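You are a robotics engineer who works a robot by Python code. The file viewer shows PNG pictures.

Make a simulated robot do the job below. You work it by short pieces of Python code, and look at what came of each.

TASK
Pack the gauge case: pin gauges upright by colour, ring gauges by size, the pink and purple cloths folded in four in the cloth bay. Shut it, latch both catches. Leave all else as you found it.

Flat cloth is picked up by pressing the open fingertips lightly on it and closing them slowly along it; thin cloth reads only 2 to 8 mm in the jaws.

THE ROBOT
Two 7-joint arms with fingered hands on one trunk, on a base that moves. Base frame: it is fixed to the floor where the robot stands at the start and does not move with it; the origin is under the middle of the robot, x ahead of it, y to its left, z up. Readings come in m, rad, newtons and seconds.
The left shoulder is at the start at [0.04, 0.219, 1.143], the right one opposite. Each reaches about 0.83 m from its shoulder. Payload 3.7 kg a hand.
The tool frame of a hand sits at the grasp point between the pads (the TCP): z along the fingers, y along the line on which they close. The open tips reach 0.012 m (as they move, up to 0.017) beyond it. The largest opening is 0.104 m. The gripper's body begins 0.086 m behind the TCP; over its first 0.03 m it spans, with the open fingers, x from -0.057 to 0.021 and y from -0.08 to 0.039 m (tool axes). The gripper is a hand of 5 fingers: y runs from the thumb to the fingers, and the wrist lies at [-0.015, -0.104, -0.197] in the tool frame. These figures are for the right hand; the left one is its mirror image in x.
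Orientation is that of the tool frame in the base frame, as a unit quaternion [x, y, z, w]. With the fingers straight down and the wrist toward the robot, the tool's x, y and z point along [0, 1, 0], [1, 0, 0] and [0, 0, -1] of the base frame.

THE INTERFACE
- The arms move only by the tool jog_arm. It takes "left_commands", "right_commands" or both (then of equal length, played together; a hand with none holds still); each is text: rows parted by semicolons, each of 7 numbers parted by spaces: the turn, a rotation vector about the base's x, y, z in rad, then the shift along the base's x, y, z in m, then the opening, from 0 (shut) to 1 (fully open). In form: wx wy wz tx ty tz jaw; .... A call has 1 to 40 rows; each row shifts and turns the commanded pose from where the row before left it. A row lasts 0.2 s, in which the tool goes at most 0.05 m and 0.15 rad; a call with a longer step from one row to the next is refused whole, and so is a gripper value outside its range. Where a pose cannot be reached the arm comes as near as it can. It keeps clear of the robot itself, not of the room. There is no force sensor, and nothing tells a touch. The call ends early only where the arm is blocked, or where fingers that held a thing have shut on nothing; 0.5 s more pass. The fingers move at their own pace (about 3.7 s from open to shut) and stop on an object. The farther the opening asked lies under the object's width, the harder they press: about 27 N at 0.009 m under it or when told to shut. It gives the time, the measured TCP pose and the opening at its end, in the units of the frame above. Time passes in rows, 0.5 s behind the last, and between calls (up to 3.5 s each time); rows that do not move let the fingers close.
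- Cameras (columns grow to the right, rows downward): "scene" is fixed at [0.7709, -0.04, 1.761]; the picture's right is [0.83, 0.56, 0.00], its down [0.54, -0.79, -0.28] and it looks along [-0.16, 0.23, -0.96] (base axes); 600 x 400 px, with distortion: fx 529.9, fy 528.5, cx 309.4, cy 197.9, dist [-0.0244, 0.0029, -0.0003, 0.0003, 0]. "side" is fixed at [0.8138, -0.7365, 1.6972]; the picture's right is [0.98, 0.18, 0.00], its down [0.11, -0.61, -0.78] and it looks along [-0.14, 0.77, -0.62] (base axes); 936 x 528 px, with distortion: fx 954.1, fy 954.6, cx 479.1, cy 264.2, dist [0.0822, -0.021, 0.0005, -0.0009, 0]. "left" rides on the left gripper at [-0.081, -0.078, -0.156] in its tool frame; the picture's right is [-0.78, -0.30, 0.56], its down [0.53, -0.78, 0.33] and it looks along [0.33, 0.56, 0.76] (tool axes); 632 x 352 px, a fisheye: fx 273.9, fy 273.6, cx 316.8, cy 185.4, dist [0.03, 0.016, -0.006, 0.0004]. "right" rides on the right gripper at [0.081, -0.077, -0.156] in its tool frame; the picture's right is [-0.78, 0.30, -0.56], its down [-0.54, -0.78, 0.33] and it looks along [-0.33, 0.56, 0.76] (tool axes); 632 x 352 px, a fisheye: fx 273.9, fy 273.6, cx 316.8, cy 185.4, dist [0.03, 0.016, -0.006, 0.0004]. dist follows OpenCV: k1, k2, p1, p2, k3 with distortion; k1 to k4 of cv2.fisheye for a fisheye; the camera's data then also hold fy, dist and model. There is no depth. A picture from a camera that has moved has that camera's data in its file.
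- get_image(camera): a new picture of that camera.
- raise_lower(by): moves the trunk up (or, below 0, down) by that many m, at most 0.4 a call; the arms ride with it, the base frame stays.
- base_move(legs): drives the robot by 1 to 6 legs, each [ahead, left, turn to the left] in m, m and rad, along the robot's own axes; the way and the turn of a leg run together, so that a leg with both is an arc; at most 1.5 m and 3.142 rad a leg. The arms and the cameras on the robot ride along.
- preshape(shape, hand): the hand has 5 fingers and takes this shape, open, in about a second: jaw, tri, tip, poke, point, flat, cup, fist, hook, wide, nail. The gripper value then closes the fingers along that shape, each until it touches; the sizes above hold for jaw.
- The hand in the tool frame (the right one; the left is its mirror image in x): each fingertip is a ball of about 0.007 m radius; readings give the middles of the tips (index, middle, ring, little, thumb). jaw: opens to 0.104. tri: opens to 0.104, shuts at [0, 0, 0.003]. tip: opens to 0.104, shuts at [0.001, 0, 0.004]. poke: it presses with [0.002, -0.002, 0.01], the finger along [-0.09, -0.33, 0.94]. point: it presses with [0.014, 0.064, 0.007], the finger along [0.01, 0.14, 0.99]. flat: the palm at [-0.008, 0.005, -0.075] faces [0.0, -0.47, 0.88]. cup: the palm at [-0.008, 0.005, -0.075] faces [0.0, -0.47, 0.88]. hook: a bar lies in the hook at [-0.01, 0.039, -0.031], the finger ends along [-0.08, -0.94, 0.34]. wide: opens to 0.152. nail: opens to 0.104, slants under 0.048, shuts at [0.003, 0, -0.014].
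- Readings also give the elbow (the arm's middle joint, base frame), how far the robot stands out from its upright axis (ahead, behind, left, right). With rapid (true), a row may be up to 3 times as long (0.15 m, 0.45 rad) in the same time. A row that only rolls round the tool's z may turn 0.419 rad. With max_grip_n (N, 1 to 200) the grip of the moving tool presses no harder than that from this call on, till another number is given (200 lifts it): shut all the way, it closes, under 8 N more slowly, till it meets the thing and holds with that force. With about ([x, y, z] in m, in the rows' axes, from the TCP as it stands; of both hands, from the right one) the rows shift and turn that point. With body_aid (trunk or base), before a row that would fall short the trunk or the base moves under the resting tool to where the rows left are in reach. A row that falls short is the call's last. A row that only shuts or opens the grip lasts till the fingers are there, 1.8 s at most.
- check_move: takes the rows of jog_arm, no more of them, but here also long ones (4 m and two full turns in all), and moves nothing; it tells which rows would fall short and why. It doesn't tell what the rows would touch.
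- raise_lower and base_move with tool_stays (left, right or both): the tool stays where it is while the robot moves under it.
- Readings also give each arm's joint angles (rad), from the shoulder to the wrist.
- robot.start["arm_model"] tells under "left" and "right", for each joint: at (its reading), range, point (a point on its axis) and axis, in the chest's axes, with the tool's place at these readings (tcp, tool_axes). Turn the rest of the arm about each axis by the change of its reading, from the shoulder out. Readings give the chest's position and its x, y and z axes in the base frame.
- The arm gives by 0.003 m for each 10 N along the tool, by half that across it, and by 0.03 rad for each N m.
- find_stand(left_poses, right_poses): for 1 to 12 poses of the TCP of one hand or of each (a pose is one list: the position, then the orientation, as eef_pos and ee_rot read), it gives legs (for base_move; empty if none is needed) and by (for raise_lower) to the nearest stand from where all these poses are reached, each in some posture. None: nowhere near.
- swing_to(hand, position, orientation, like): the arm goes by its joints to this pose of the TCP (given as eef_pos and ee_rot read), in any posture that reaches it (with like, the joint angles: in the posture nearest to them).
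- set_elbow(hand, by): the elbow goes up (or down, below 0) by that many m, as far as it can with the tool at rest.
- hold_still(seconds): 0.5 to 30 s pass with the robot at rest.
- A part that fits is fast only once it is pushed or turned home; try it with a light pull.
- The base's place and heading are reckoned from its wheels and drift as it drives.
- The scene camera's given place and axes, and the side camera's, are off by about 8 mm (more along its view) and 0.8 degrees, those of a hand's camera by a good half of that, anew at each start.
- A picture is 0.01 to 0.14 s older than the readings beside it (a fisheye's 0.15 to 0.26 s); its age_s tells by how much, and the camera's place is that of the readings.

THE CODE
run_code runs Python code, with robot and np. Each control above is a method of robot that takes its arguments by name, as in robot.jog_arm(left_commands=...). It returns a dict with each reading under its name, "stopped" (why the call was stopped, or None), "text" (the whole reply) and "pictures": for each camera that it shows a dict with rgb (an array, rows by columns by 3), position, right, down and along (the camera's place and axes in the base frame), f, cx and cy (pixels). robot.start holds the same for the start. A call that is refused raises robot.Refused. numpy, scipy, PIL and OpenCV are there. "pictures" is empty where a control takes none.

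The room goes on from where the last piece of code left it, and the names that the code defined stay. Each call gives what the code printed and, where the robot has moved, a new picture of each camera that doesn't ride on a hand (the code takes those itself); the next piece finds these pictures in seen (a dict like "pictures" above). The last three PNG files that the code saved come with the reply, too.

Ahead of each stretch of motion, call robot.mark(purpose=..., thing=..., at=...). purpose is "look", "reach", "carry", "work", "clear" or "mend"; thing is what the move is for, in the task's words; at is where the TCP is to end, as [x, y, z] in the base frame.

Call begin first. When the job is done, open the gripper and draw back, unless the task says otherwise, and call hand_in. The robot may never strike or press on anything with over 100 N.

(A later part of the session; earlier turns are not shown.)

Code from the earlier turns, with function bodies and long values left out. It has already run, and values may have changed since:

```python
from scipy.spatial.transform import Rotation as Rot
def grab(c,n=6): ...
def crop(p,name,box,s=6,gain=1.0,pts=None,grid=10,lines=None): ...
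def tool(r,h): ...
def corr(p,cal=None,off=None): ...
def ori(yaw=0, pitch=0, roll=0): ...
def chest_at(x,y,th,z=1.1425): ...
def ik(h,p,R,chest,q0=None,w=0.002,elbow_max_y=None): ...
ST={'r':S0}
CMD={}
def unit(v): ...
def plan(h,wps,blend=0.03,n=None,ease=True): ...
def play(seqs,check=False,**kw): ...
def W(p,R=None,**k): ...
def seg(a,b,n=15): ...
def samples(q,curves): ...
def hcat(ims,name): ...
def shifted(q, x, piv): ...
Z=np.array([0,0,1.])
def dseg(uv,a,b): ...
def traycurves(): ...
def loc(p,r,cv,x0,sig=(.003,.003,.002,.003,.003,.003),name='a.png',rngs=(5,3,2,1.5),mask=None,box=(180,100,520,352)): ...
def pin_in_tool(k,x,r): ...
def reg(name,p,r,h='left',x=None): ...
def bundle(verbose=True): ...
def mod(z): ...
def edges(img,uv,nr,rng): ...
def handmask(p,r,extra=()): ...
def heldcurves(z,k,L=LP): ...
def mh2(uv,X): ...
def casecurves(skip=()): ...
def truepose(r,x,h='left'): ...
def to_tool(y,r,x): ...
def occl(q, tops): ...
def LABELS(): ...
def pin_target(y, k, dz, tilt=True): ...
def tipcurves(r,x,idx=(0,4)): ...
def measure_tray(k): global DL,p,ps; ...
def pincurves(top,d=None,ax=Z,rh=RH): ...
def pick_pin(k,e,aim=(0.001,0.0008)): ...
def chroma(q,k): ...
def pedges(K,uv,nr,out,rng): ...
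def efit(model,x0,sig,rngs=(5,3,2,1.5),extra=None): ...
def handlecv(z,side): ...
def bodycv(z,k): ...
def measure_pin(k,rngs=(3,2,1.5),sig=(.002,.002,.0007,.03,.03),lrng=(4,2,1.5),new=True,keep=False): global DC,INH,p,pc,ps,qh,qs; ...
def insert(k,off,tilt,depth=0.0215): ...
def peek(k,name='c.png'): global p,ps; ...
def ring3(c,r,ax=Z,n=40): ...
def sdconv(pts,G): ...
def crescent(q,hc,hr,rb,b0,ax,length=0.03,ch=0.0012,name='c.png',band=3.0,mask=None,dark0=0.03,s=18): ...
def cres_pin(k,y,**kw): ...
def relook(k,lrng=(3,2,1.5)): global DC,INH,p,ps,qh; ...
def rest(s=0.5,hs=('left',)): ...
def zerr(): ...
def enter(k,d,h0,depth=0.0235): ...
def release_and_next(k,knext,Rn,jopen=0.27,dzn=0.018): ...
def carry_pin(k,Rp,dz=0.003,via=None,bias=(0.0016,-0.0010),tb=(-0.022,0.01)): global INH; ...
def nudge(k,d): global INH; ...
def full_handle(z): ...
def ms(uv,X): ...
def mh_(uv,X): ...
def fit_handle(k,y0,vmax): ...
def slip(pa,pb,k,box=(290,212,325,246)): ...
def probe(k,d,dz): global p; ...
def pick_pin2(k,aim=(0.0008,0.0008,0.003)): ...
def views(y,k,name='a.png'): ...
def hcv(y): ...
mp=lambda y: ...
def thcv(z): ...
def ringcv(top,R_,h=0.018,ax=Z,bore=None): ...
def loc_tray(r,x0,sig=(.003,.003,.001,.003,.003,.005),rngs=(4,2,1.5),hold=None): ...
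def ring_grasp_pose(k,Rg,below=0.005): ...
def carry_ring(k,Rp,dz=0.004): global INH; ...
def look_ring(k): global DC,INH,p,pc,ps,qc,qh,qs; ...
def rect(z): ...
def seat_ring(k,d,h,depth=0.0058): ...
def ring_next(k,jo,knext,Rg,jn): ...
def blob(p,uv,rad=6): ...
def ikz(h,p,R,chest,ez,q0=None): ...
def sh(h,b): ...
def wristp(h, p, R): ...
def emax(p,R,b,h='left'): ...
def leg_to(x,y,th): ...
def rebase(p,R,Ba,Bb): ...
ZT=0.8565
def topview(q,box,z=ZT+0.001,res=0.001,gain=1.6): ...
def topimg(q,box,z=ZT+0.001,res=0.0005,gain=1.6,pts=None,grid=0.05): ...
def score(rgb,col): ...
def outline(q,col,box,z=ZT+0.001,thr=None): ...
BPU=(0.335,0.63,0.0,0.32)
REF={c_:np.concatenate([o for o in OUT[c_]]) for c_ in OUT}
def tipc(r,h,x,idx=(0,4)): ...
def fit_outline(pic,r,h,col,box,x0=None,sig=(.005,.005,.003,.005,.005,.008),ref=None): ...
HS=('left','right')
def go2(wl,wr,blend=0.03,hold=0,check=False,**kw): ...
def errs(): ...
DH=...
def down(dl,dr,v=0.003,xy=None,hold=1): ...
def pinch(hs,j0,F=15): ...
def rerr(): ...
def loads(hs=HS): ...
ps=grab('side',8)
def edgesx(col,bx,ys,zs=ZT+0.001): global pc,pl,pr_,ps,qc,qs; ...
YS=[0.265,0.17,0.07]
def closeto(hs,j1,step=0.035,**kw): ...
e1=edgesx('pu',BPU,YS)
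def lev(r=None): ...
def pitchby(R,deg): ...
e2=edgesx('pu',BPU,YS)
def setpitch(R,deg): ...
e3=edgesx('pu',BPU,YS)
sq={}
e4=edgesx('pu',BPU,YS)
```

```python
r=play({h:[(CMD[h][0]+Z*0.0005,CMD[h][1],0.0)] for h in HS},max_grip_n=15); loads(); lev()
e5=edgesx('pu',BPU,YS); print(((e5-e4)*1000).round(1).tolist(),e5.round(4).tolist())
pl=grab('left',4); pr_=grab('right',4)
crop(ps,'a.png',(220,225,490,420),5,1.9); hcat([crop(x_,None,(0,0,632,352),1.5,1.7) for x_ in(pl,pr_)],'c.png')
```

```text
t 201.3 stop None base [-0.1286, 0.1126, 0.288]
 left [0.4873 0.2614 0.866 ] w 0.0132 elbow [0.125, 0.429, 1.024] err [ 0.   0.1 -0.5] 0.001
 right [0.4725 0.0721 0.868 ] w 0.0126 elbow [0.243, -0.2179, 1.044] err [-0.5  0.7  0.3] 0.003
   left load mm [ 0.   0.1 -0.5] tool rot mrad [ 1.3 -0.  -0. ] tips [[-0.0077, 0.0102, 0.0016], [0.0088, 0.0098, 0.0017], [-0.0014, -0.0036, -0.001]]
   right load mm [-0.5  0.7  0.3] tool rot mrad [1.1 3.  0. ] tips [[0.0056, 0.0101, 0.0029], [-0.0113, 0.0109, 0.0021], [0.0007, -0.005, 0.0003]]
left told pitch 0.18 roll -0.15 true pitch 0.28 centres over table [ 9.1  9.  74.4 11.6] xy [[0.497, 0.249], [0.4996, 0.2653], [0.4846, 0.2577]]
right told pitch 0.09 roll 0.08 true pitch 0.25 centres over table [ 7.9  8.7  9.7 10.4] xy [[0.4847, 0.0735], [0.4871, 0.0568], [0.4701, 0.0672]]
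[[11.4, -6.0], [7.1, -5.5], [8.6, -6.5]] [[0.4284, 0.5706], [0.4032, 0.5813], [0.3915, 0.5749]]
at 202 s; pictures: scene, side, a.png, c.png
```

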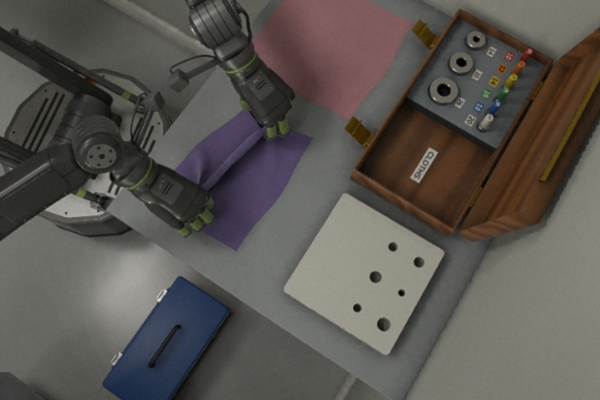

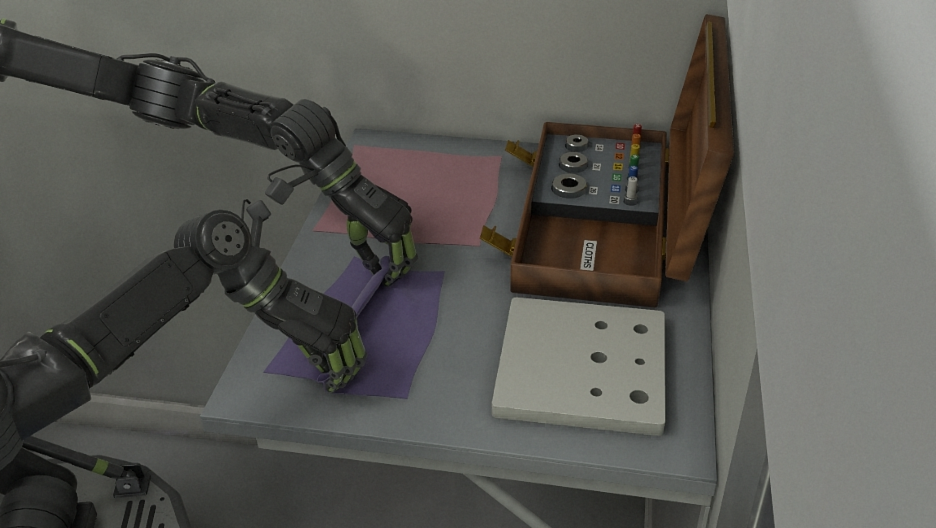

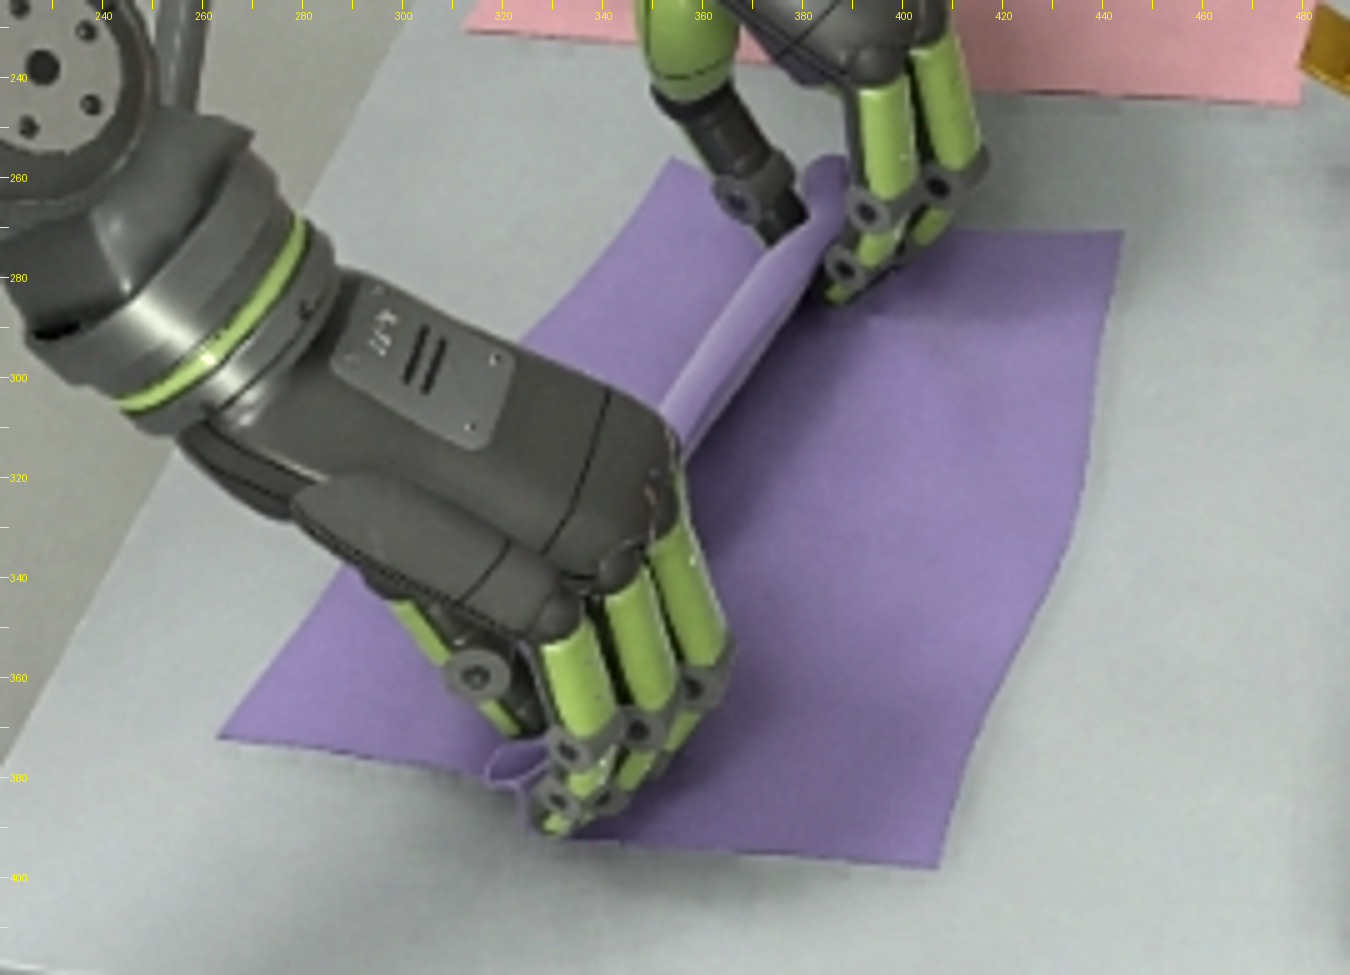

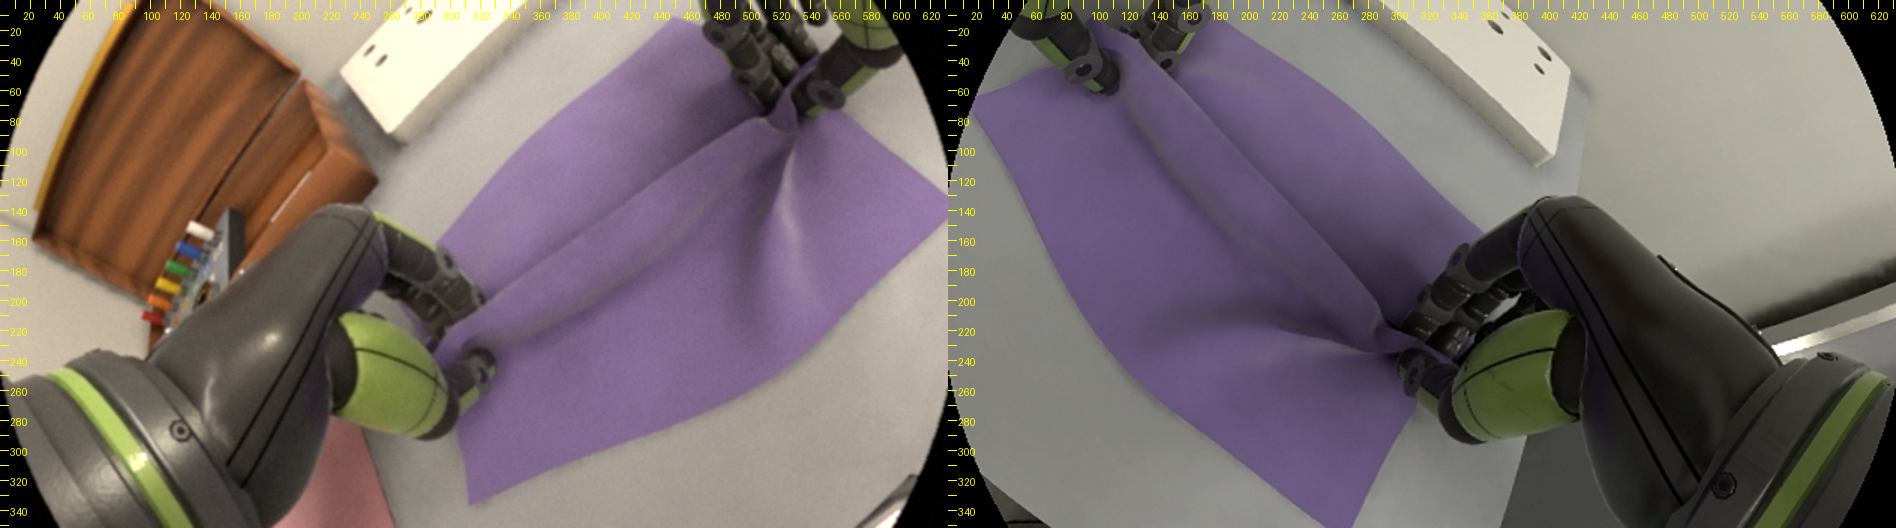

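```python
cl,cr=CMD['left'][0].copy(),CMD['right'][0].copy()
robot.mark(purpose='work',thing='purple cloth',at=[0.385,0.264,0.985])
def liftp(c,x1,dy,R,H=0.12): return [W(c+[-0.003,0,0.02],v=0.008,b=0.012),W([c[0]*0.6+x1*0.4,c[1]+dy*0.6,c[2]+0.085],v=0.018,b=0.03),W([x1,c[1]+dy,c[2]+H],R,v=0.018)]
r=go2(liftp(cl,0.385,0.004,ori(-6,0,0)),liftp(cr,0.380,-0.004,ori(5,0,0)),hold=2)
ps=grab('side',6); pl=grab('left',4); pr_=grab('right',4)
crop(ps,'a.png',(160,150,460,420),4.5,1.9); hcat([crop(x_,None,(0,0,632,352),1.5,1.7) for x_ in(pl,pr_)],'c.png')
```

```text
t 204.9 stop None base [-0.1285, 0.1126, 0.288]
 left [0.3844 0.2649 0.9873] w 0.0055 elbow [0.108, 0.488, 1.05] err [-0.6 -0.4  0.8] 0.007
 right [0.3793 0.0681 0.9886] w 0.0084 elbow [0.2479, -0.233, 1.092] err [-0.7  0.7  0.9] 0.003
at 206 s; pictures: scene, side, a.png, c.png
```

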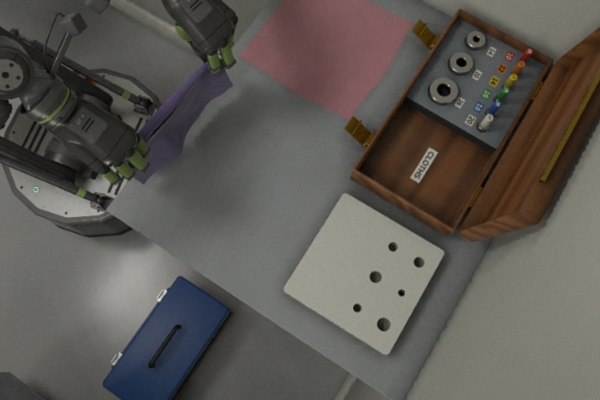

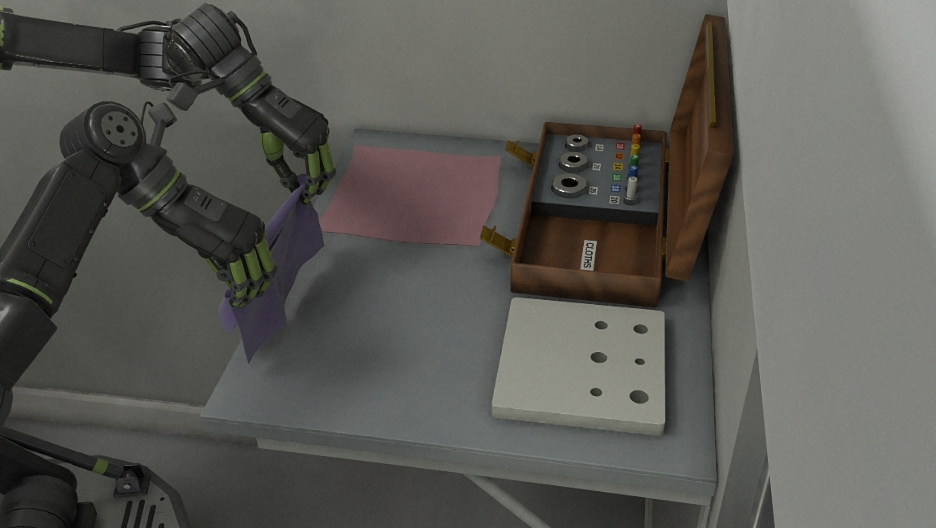

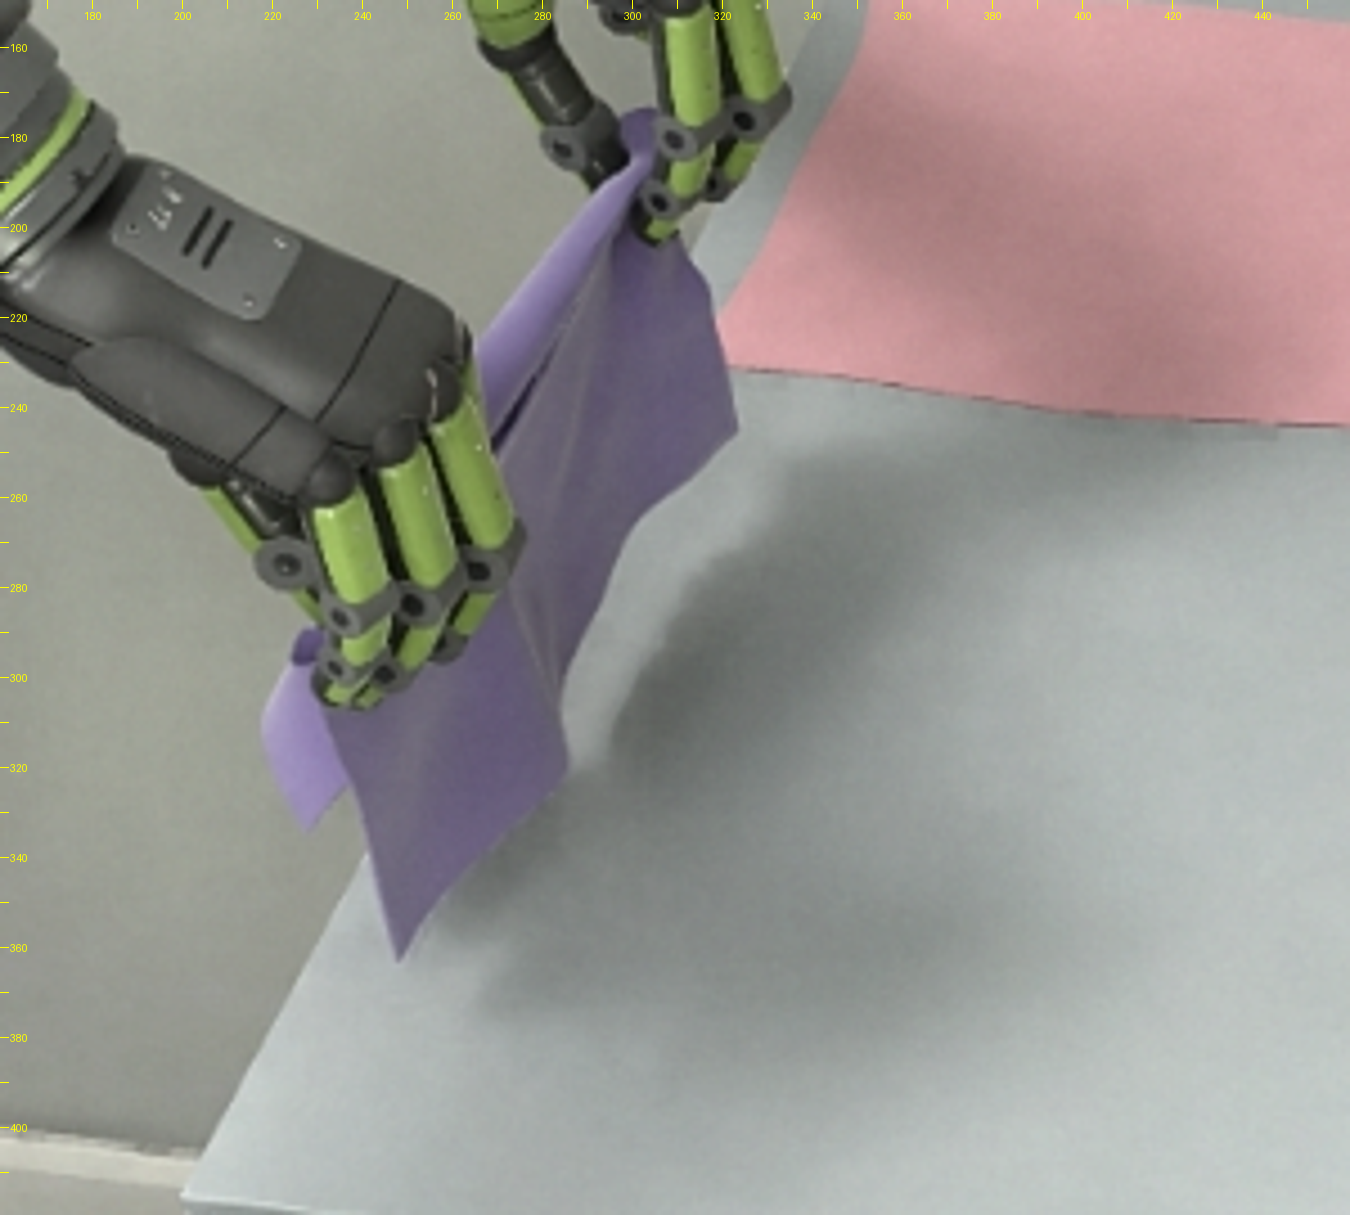

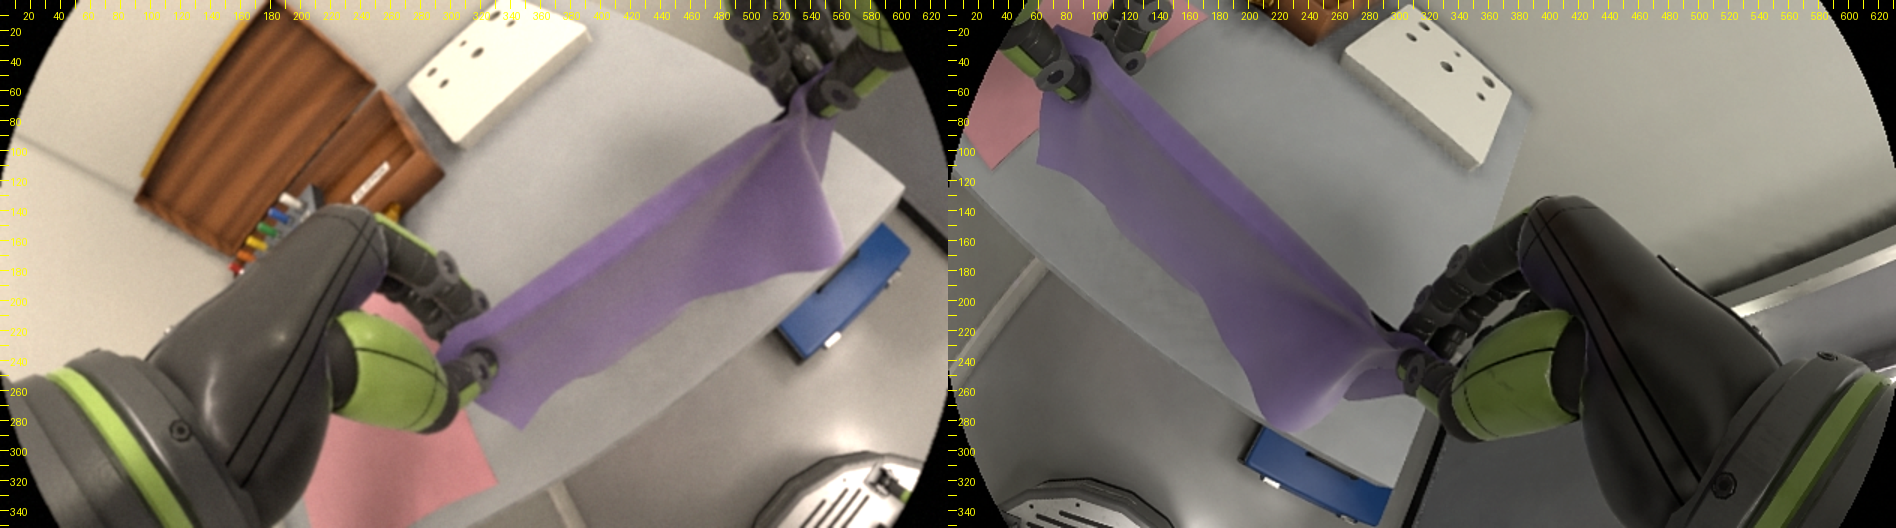

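```python
cl,cr=CMD['left'][0].copy(),CMD['right'][0].copy()
robot.mark(purpose='work',thing='purple cloth',at=[0.515,0.265,0.876])
def layp(c,dz0,x1,dy=0): return [W([c[0]+0.025,c[1],0.955+dz0],v=0.018,b=0.015),W([c[0]+0.08,c[1]+dy*0.5,0.912+dz0],v=0.018,b=0.03),W([x1,c[1]+dy,0.876+dz0],v=0.014)]
r=go2(layp(cl,0,0.515,0.001),layp(cr,0.002,0.515,-0.001),hold=2)
ps=grab('side',6); pl=grab('left',4); pr_=grab('right',4)
crop(ps,'a.png',(220,225,490,420),5,1.9); hcat([crop(x_,None,(0,0,632,352),1.5,1.7) for x_ in(pl,pr_)],'c.png')
```

```text
t 209.3 stop None base [-0.1285, 0.1126, 0.288]
 left [0.515  0.2647 0.877 ] w 0.0055 elbow [0.1389, 0.4042, 1.043] err [ 0.  -1.6  1. ] 0.005
 right [0.5139 0.0685 0.8788] w 0.0084 elbow [0.253, -0.204, 1.0549] err [-1.1  2.1  0.8] 0.008
at 209 s; pictures: scene, side, a.png, c.png
```

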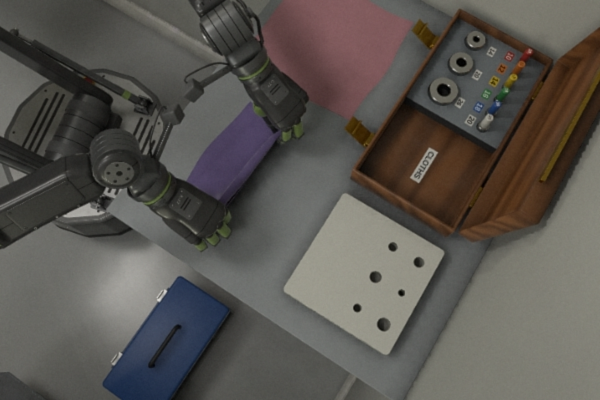

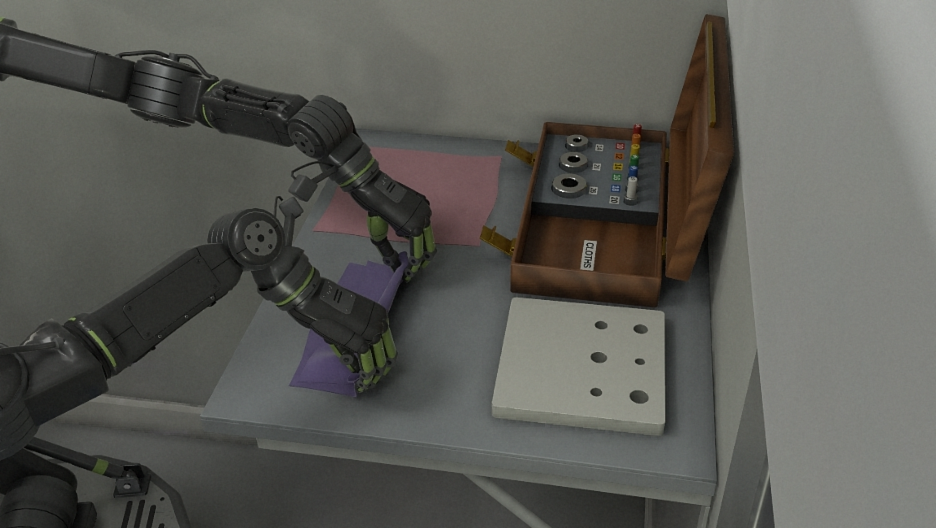

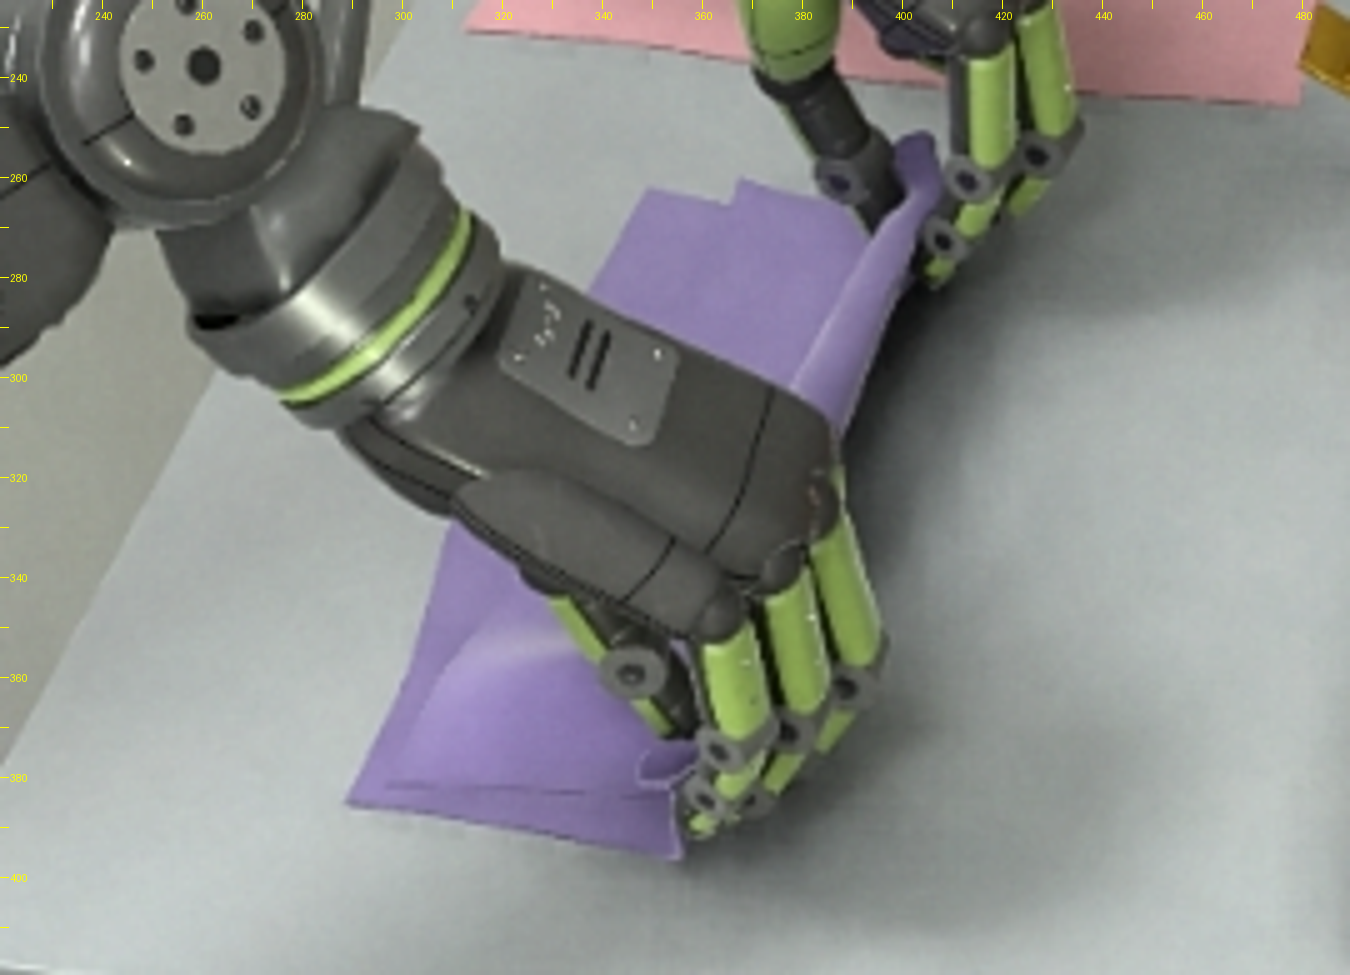

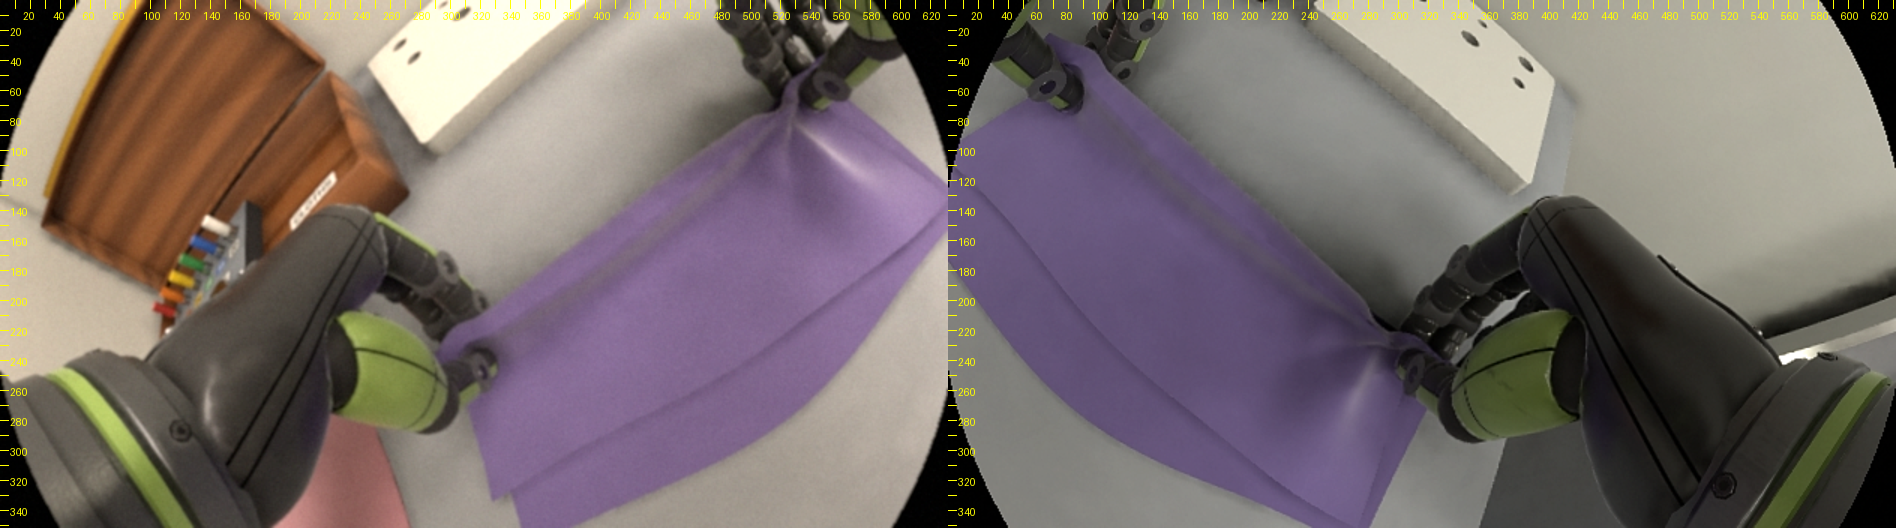

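```python
cl,cr=CMD['left'][0].copy(),CMD['right'][0].copy()
robot.mark(purpose='clear',thing='purple cloth',at=[0.535,0.265,0.95])
sq={}
for h,c_,yaw in(('left',cl,-6),('right',cr,5)):
    s_=[(c_+[0.02*t,0,0.008*t],ori(yaw,12*t,0),0.55) for t in np.linspace(0,1,9)[1:]]
    s_+=[(c_+[0.02+dx,0,0.008+dz],ori(yaw,12,0),0.55) for dx,dz in((0.004,0.003),(0.008,0.010),(0.010,0.025),(0.008,0.045),(0.004,0.06))]
    sq[h]=s_
r=play(sq)
ps=grab('side',6); pc=grab('scene',6); qs=corr(ps); qc=corr(pc); pl=grab('left',4); pr_=grab('right',4)
crop(ps,'a.png',(220,225,490,420),5,1.9); hcat([crop(x_,None,(0,0,632,352),1.5,1.7) for x_ in(pl,pr_)],'c.png')
```

```text
t 212.4 stop None base [-0.1286, 0.1126, 0.288]
 left [0.5392 0.2664 0.9439] w 0.0566 elbow [0.1382, 0.4239, 1.0538] err [ 0.2  0.1 -0.1] 0.006
 right [0.5386 0.0665 0.9464] w 0.0565 elbow [0.253, -0.213, 1.0691] err [-0.4  0.1  0.4] 0.004
at 212 s; pictures: scene, side, a.png, c.png
```

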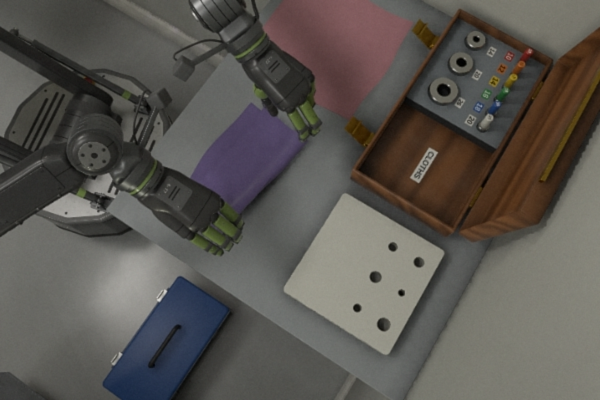

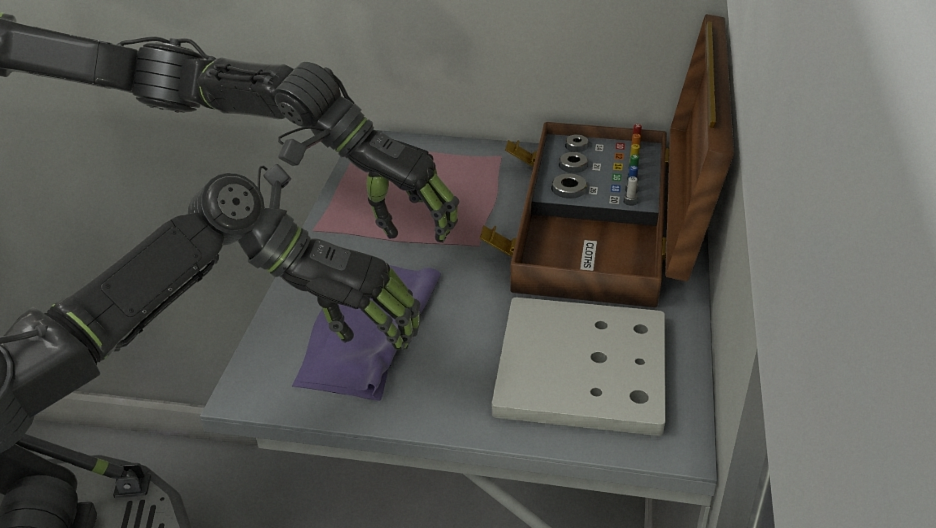

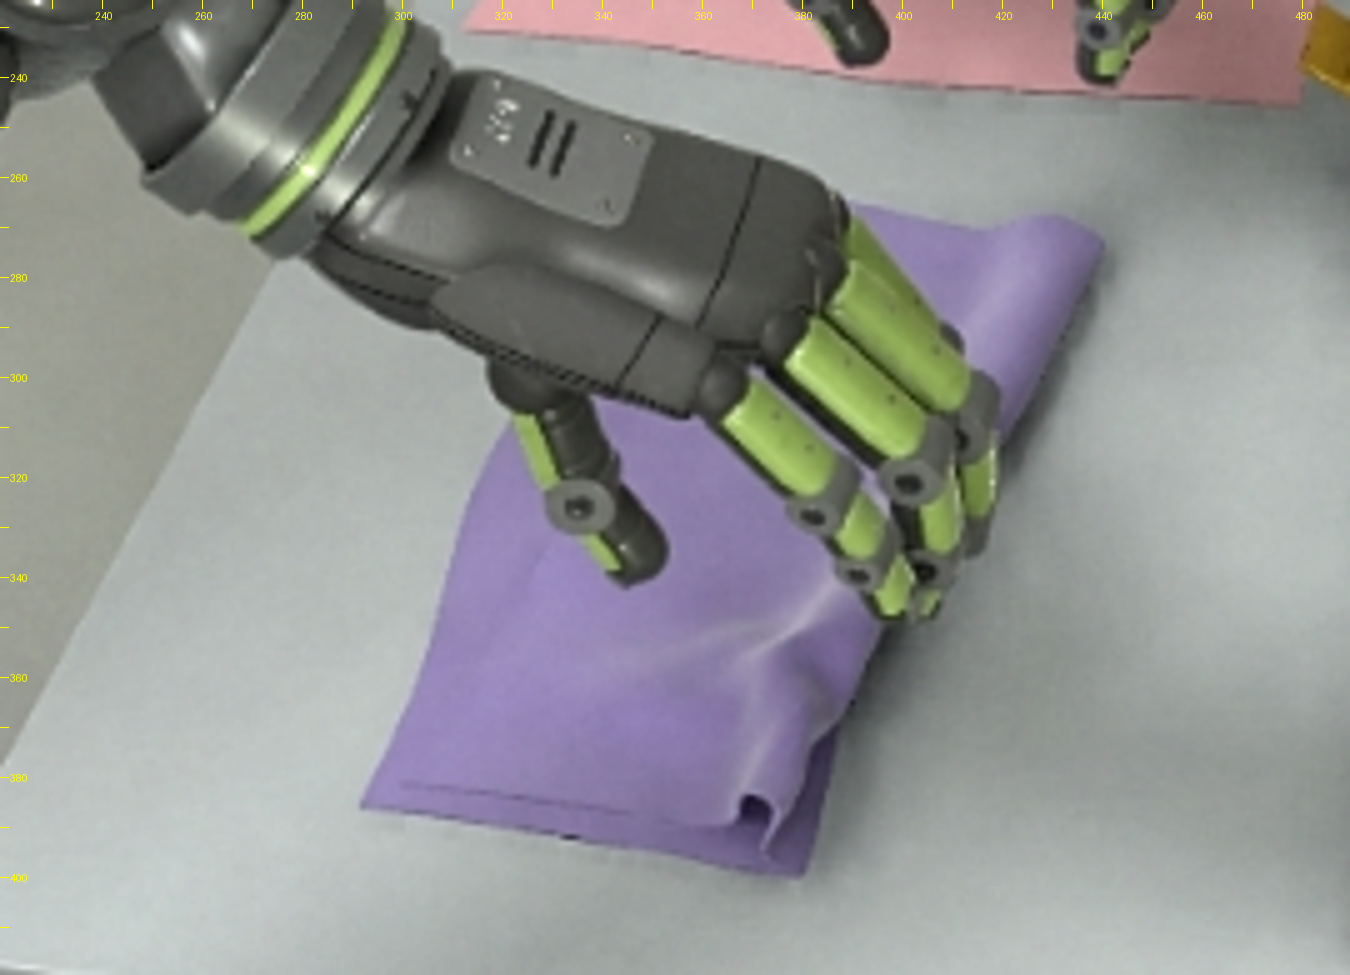

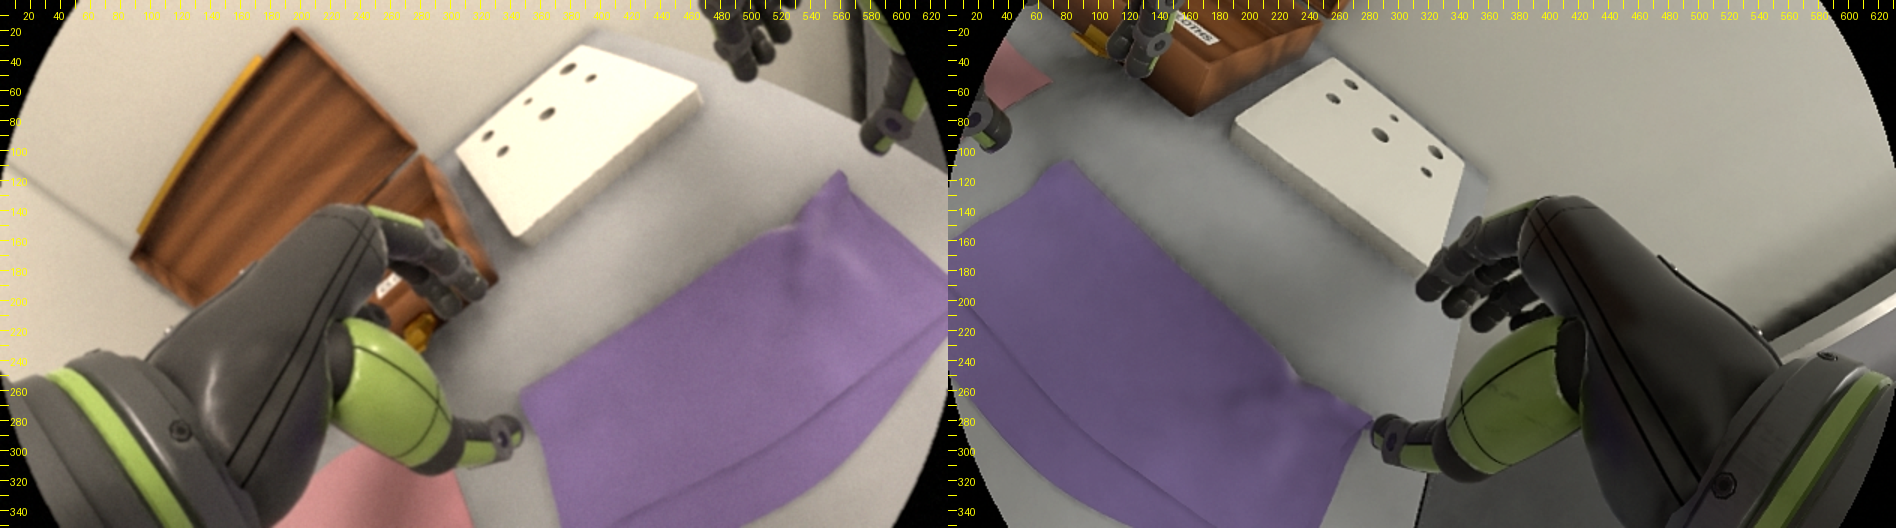

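```python
pl=grab('left',10); pr_=grab('right',10); r=ST['r']
def hq(pic,h): return shifted(corr(pic),DH[h],tool(ST['r'],h)[0])
bx=(0.38,0.62,0.01,0.32)
hcat([topimg(hq(pl,'left'),bx,z=ZT+0.003,res=0.0004,gain=1.6),topimg(hq(pr_,'right'),bx,z=ZT+0.003,res=0.0004,gain=2.2)],'a.png')
hcat([topimg(qs,bx,z=ZT+0.003,res=0.0004,gain=1.9),topimg(qc,bx,z=ZT+0.003,res=0.0004,gain=1.7)],'b.png')
```

```text
at 212 s; pictures: a.png, b.png
```

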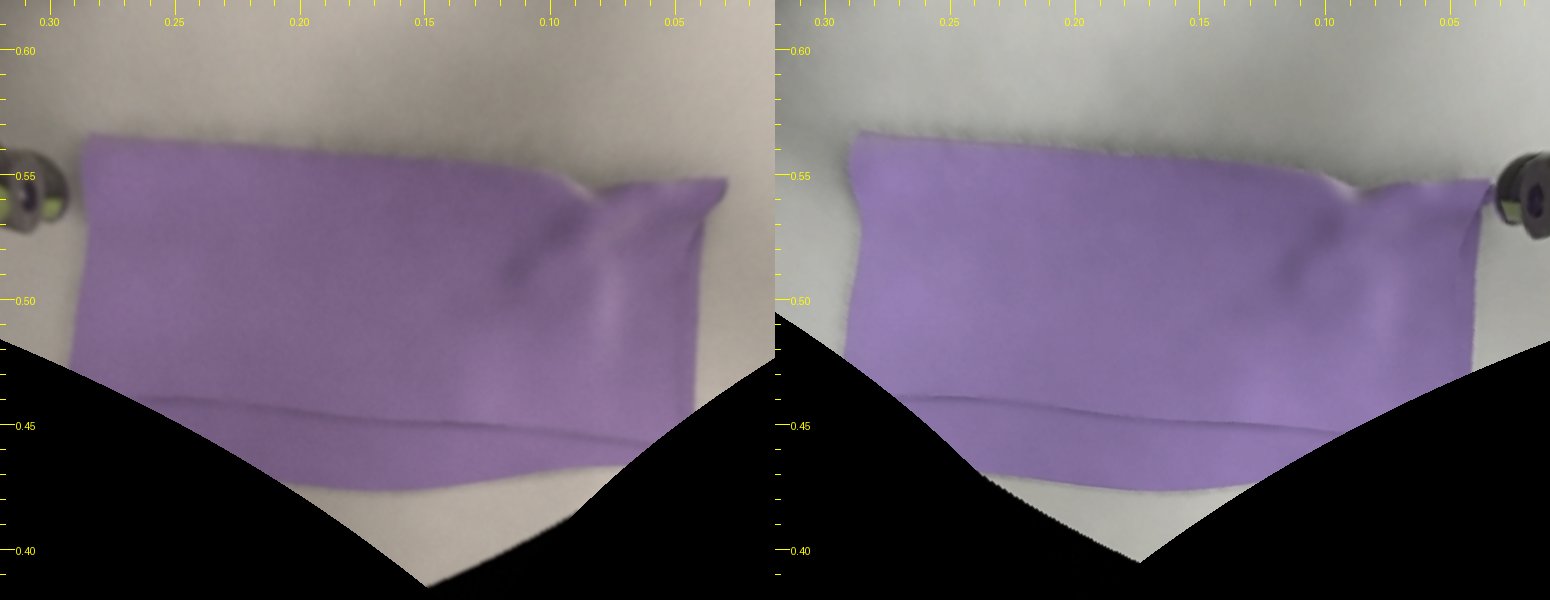

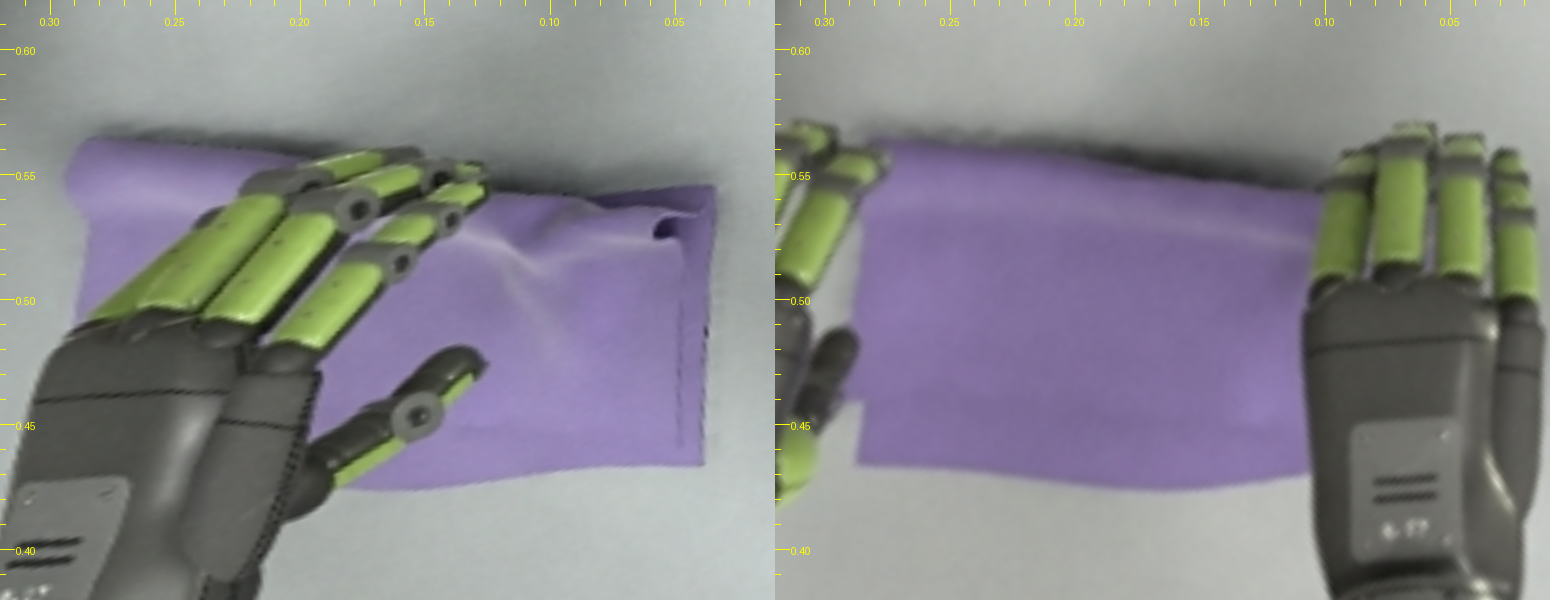

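```python
BC=(-0.1286,0.1126,np.degrees(0.288)); r=ST['r']
X=REF['pi']
for y in(0.57,0.47,0.374):
    k=abs(X[:,1]-y)<0.012; print(y,np.median(X[k&(X[:,0]<0.4),0]),np.median(X[k&(X[:,0]>0.55),0]))
k=abs(X[:,0]-0.478)<0.03; print(np.median(X[k&(X[:,1]<0.4),1]),np.median(X[k&(X[:,1]>0.55),1]))
def track(h,seq,b,q0):
    out=[];q_=np.array(q0)
    for p_,R_,j in seq:
        q_,e_,J=ik(h,p_,R_,chest_at(*b),q0=q_); out.append((q_,e_,J))
    return out
def summ(h,seq,b,q0,step=3):
    o=track(h,seq,b,q0)
    for i in list(range(0,len(o),step))+[len(o)-1]:
        q_,e_,J=o[i]; print('  ',h,seq[i][0].round(3),q_.round(2),'e %.4f'%e_,'elb',J[3].round(3),*emax(seq[i][0],seq[i][1],b,h))
    return o[-1][0]
for h,y0,yaw in(('left',0.573,2),('right',0.379,14)):
    wp=[W([0.478,y0,0.93],ori(yaw),b=0.02),W([0.478,y0,0.868],b=0.001),W([0.40,y0-0.035,0.98],b=0.001),W([0.515,y0-0.04,0.876],ori(yaw,3)),W([0.54,y0-0.04,0.89],ori(yaw,14))]
    summ(h,plan(h,wp),BC,r[h+'_joint angles'],2)
B2=(-0.03,0.14,-34)
q2=[0.6,1.2,-0.7,1.3,0.9,-1.2,0.5]
for nm,P_,yaws in(('pu',[0.50,0.1625,0.87],(-90,90)),('pi',[0.49,0.44,0.87],(-90,90))):
    for yw in yaws:
        q_=np.array(q2)
        for t in np.linspace(0,1,7): q_,e_,J=ik('left',np.array(P_),ori(yw*t),chest_at(*B2),q0=q_)
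        print(nm,yw,q_.round(2),round(e_,4),J[3].round(3),emax(P_,ori(yw),B2))
```

```text
0.57 0.35275588227199467 0.6008679041442637
0.47 0.35572709861423235 0.609495563080295
0.374 0.35572244469427694 0.6078532482361916
0.350501197886832 0.6034151824629524
   left [0.535 0.286 0.943] [ 1.25  0.09 -1.02  1.02  0.69 -1.04  0.43] e 0.0000 elb [0.134 0.432 1.055] 0.553 0.455
   left [0.52 0.36 0.94] [ 1.25  0.23 -0.98  1.05  0.78 -1.08  0.34] e 0.0000 elb [0.117 0.471 1.055] 0.548 0.495
   left [0.505 0.435 0.936] [ 1.25  0.33 -0.94  1.02  0.88 -1.1   0.22] e 0.0000 elb [0.101 0.501 1.059] 0.552 0.525
   left [0.491 0.51  0.933] [ 1.27  0.41 -0.9   0.9   0.97 -1.12  0.06] e 0.0000 elb [0.09  0.521 1.068] 0.567 0.542
   left [0.478 0.573 0.912] [ 1.29  0.42 -0.87  0.71  1.03 -1.09 -0.12] e 0.0000 elb [0.088 0.526 1.074] 0.586 0.544
   left [0.459 0.565 0.895] [ 1.2   0.5  -0.87  0.9   1.01 -1.1  -0.02] e 0.0000 elb [0.065 0.543 1.053] 0.567 0.564
   left [0.417 0.546 0.955] [ 1.2   0.65 -0.85  1.25  1.01 -1.28  0.16] e 0.0000 elb [0.034 0.575 1.062] 0.519 0.598
   left [0.434 0.536 0.949] [ 1.21  0.6  -0.86  1.19  0.99 -1.24  0.16] e 0.0000 elb [0.046 0.565 1.06 ] 0.527 0.588
   left [0.491 0.534 0.898] [ 1.23  0.4  -0.89  0.82  0.97 -1.04  0.  ] e 0.0000 elb [0.087 0.519 1.057] 0.576 0.54
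   left [0.533 0.533 0.886] [ 1.23  0.31 -0.86  0.63  0.98 -0.8  -0.1 ] e 0.0000 elb [0.103 0.495 1.054] 0.593 0.514
   left [0.54  0.533 0.89 ] [ 1.22  0.32 -0.85  0.65  0.97 -0.75 -0.1 ] e 0.0000 elb [0.101 0.497 1.05 ] 0.591 0.516
   right [0.535 0.087 0.945] [ 1.24  0.68 -1.18  1.61 -2.55  1.33 -2.08] e 0.0000 elb [ 0.259 -0.196  1.068] 0.452 0.186
   right [0.52  0.162 0.941] [ 1.28  0.49 -1.21  1.49 -2.54  1.39 -2.06] e 0.0000 elb [ 0.275 -0.134  1.068] 0.475 0.2
   right [0.506 0.237 0.937] [ 1.32  0.27 -1.23  1.31 -2.53  1.4  -2.07] e 0.0000 elb [ 0.279 -0.066  1.073] 0.508 0.206
   right [0.491 0.312 0.933] [ 1.36  0.04 -1.24  1.04 -2.5   1.37 -2.12] e 0.0000 elb [0.267 0.008 1.084] 0.55 0.204
   right [0.478 0.379 0.915] [ 1.4  -0.23 -1.24  0.62 -2.48  1.23 -2.22] e 0.0000 elb [0.232 0.086 1.097] 0.593 0.188
   right [0.461 0.371 0.893] [ 1.33 -0.16 -1.27  0.8  -2.52  1.28 -2.13] e 0.0000 elb [0.24  0.065 1.076] 0.577 0.202
   right [0.418 0.352 0.954] [ 1.38 -0.04 -1.23  1.16 -2.48  1.53 -2.02] e 0.0000 elb [0.259 0.032 1.089] 0.532 0.223
   right [0.433 0.343 0.95 ] [ 1.37 -0.01 -1.23  1.16 -2.49  1.5  -2.04] e 0.0000 elb [0.262 0.023 1.087] 0.532 0.221
   right [0.49  0.34  0.898] [ 1.33 -0.06 -1.26  0.88 -2.53  1.25 -2.15] e 0.0000 elb [0.254 0.036 1.074] 0.569 0.197
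   right [0.532 0.339 0.886] [ 1.31 -0.07 -1.31  0.78 -2.65  1.07 -2.11] e 0.0000 elb [0.251 0.039 1.066] 0.58 0.185
   right [0.54  0.339 0.89 ] [ 1.3  -0.05 -1.32  0.8  -2.7   1.04 -2.06] e 0.0000 elb [0.252 0.034 1.064] 0.577 0.186
pu -90 [ 0.51  1.24 -0.55  1.85  1.65 -1.09 -0.62] 0.0 [0.347 0.507 1.054] (np.float64(0.4), np.float64(0.512))
pu 90 [ 1.58  0.78 -1.83  1.62  1.5  -1.96  2.95] 0.0179 [0.439 0.339 1.141] (np.float64(0.442), np.float64(0.347))
pi -90 [-0.17  2.1  -0.92  1.57  0.17  0.94  0.88] 0.0 [0.311 0.513 1.285] (np.float64(0.459), np.float64(0.602))
pi 90 [ 1.1   1.62 -1.38  2.01  1.12 -1.85  2.56] 0.0 [0.304 0.561 1.145] (np.float64(0.361), np.float64(0.565))
at 212 s; pictures: none, as the robot has not moved
```

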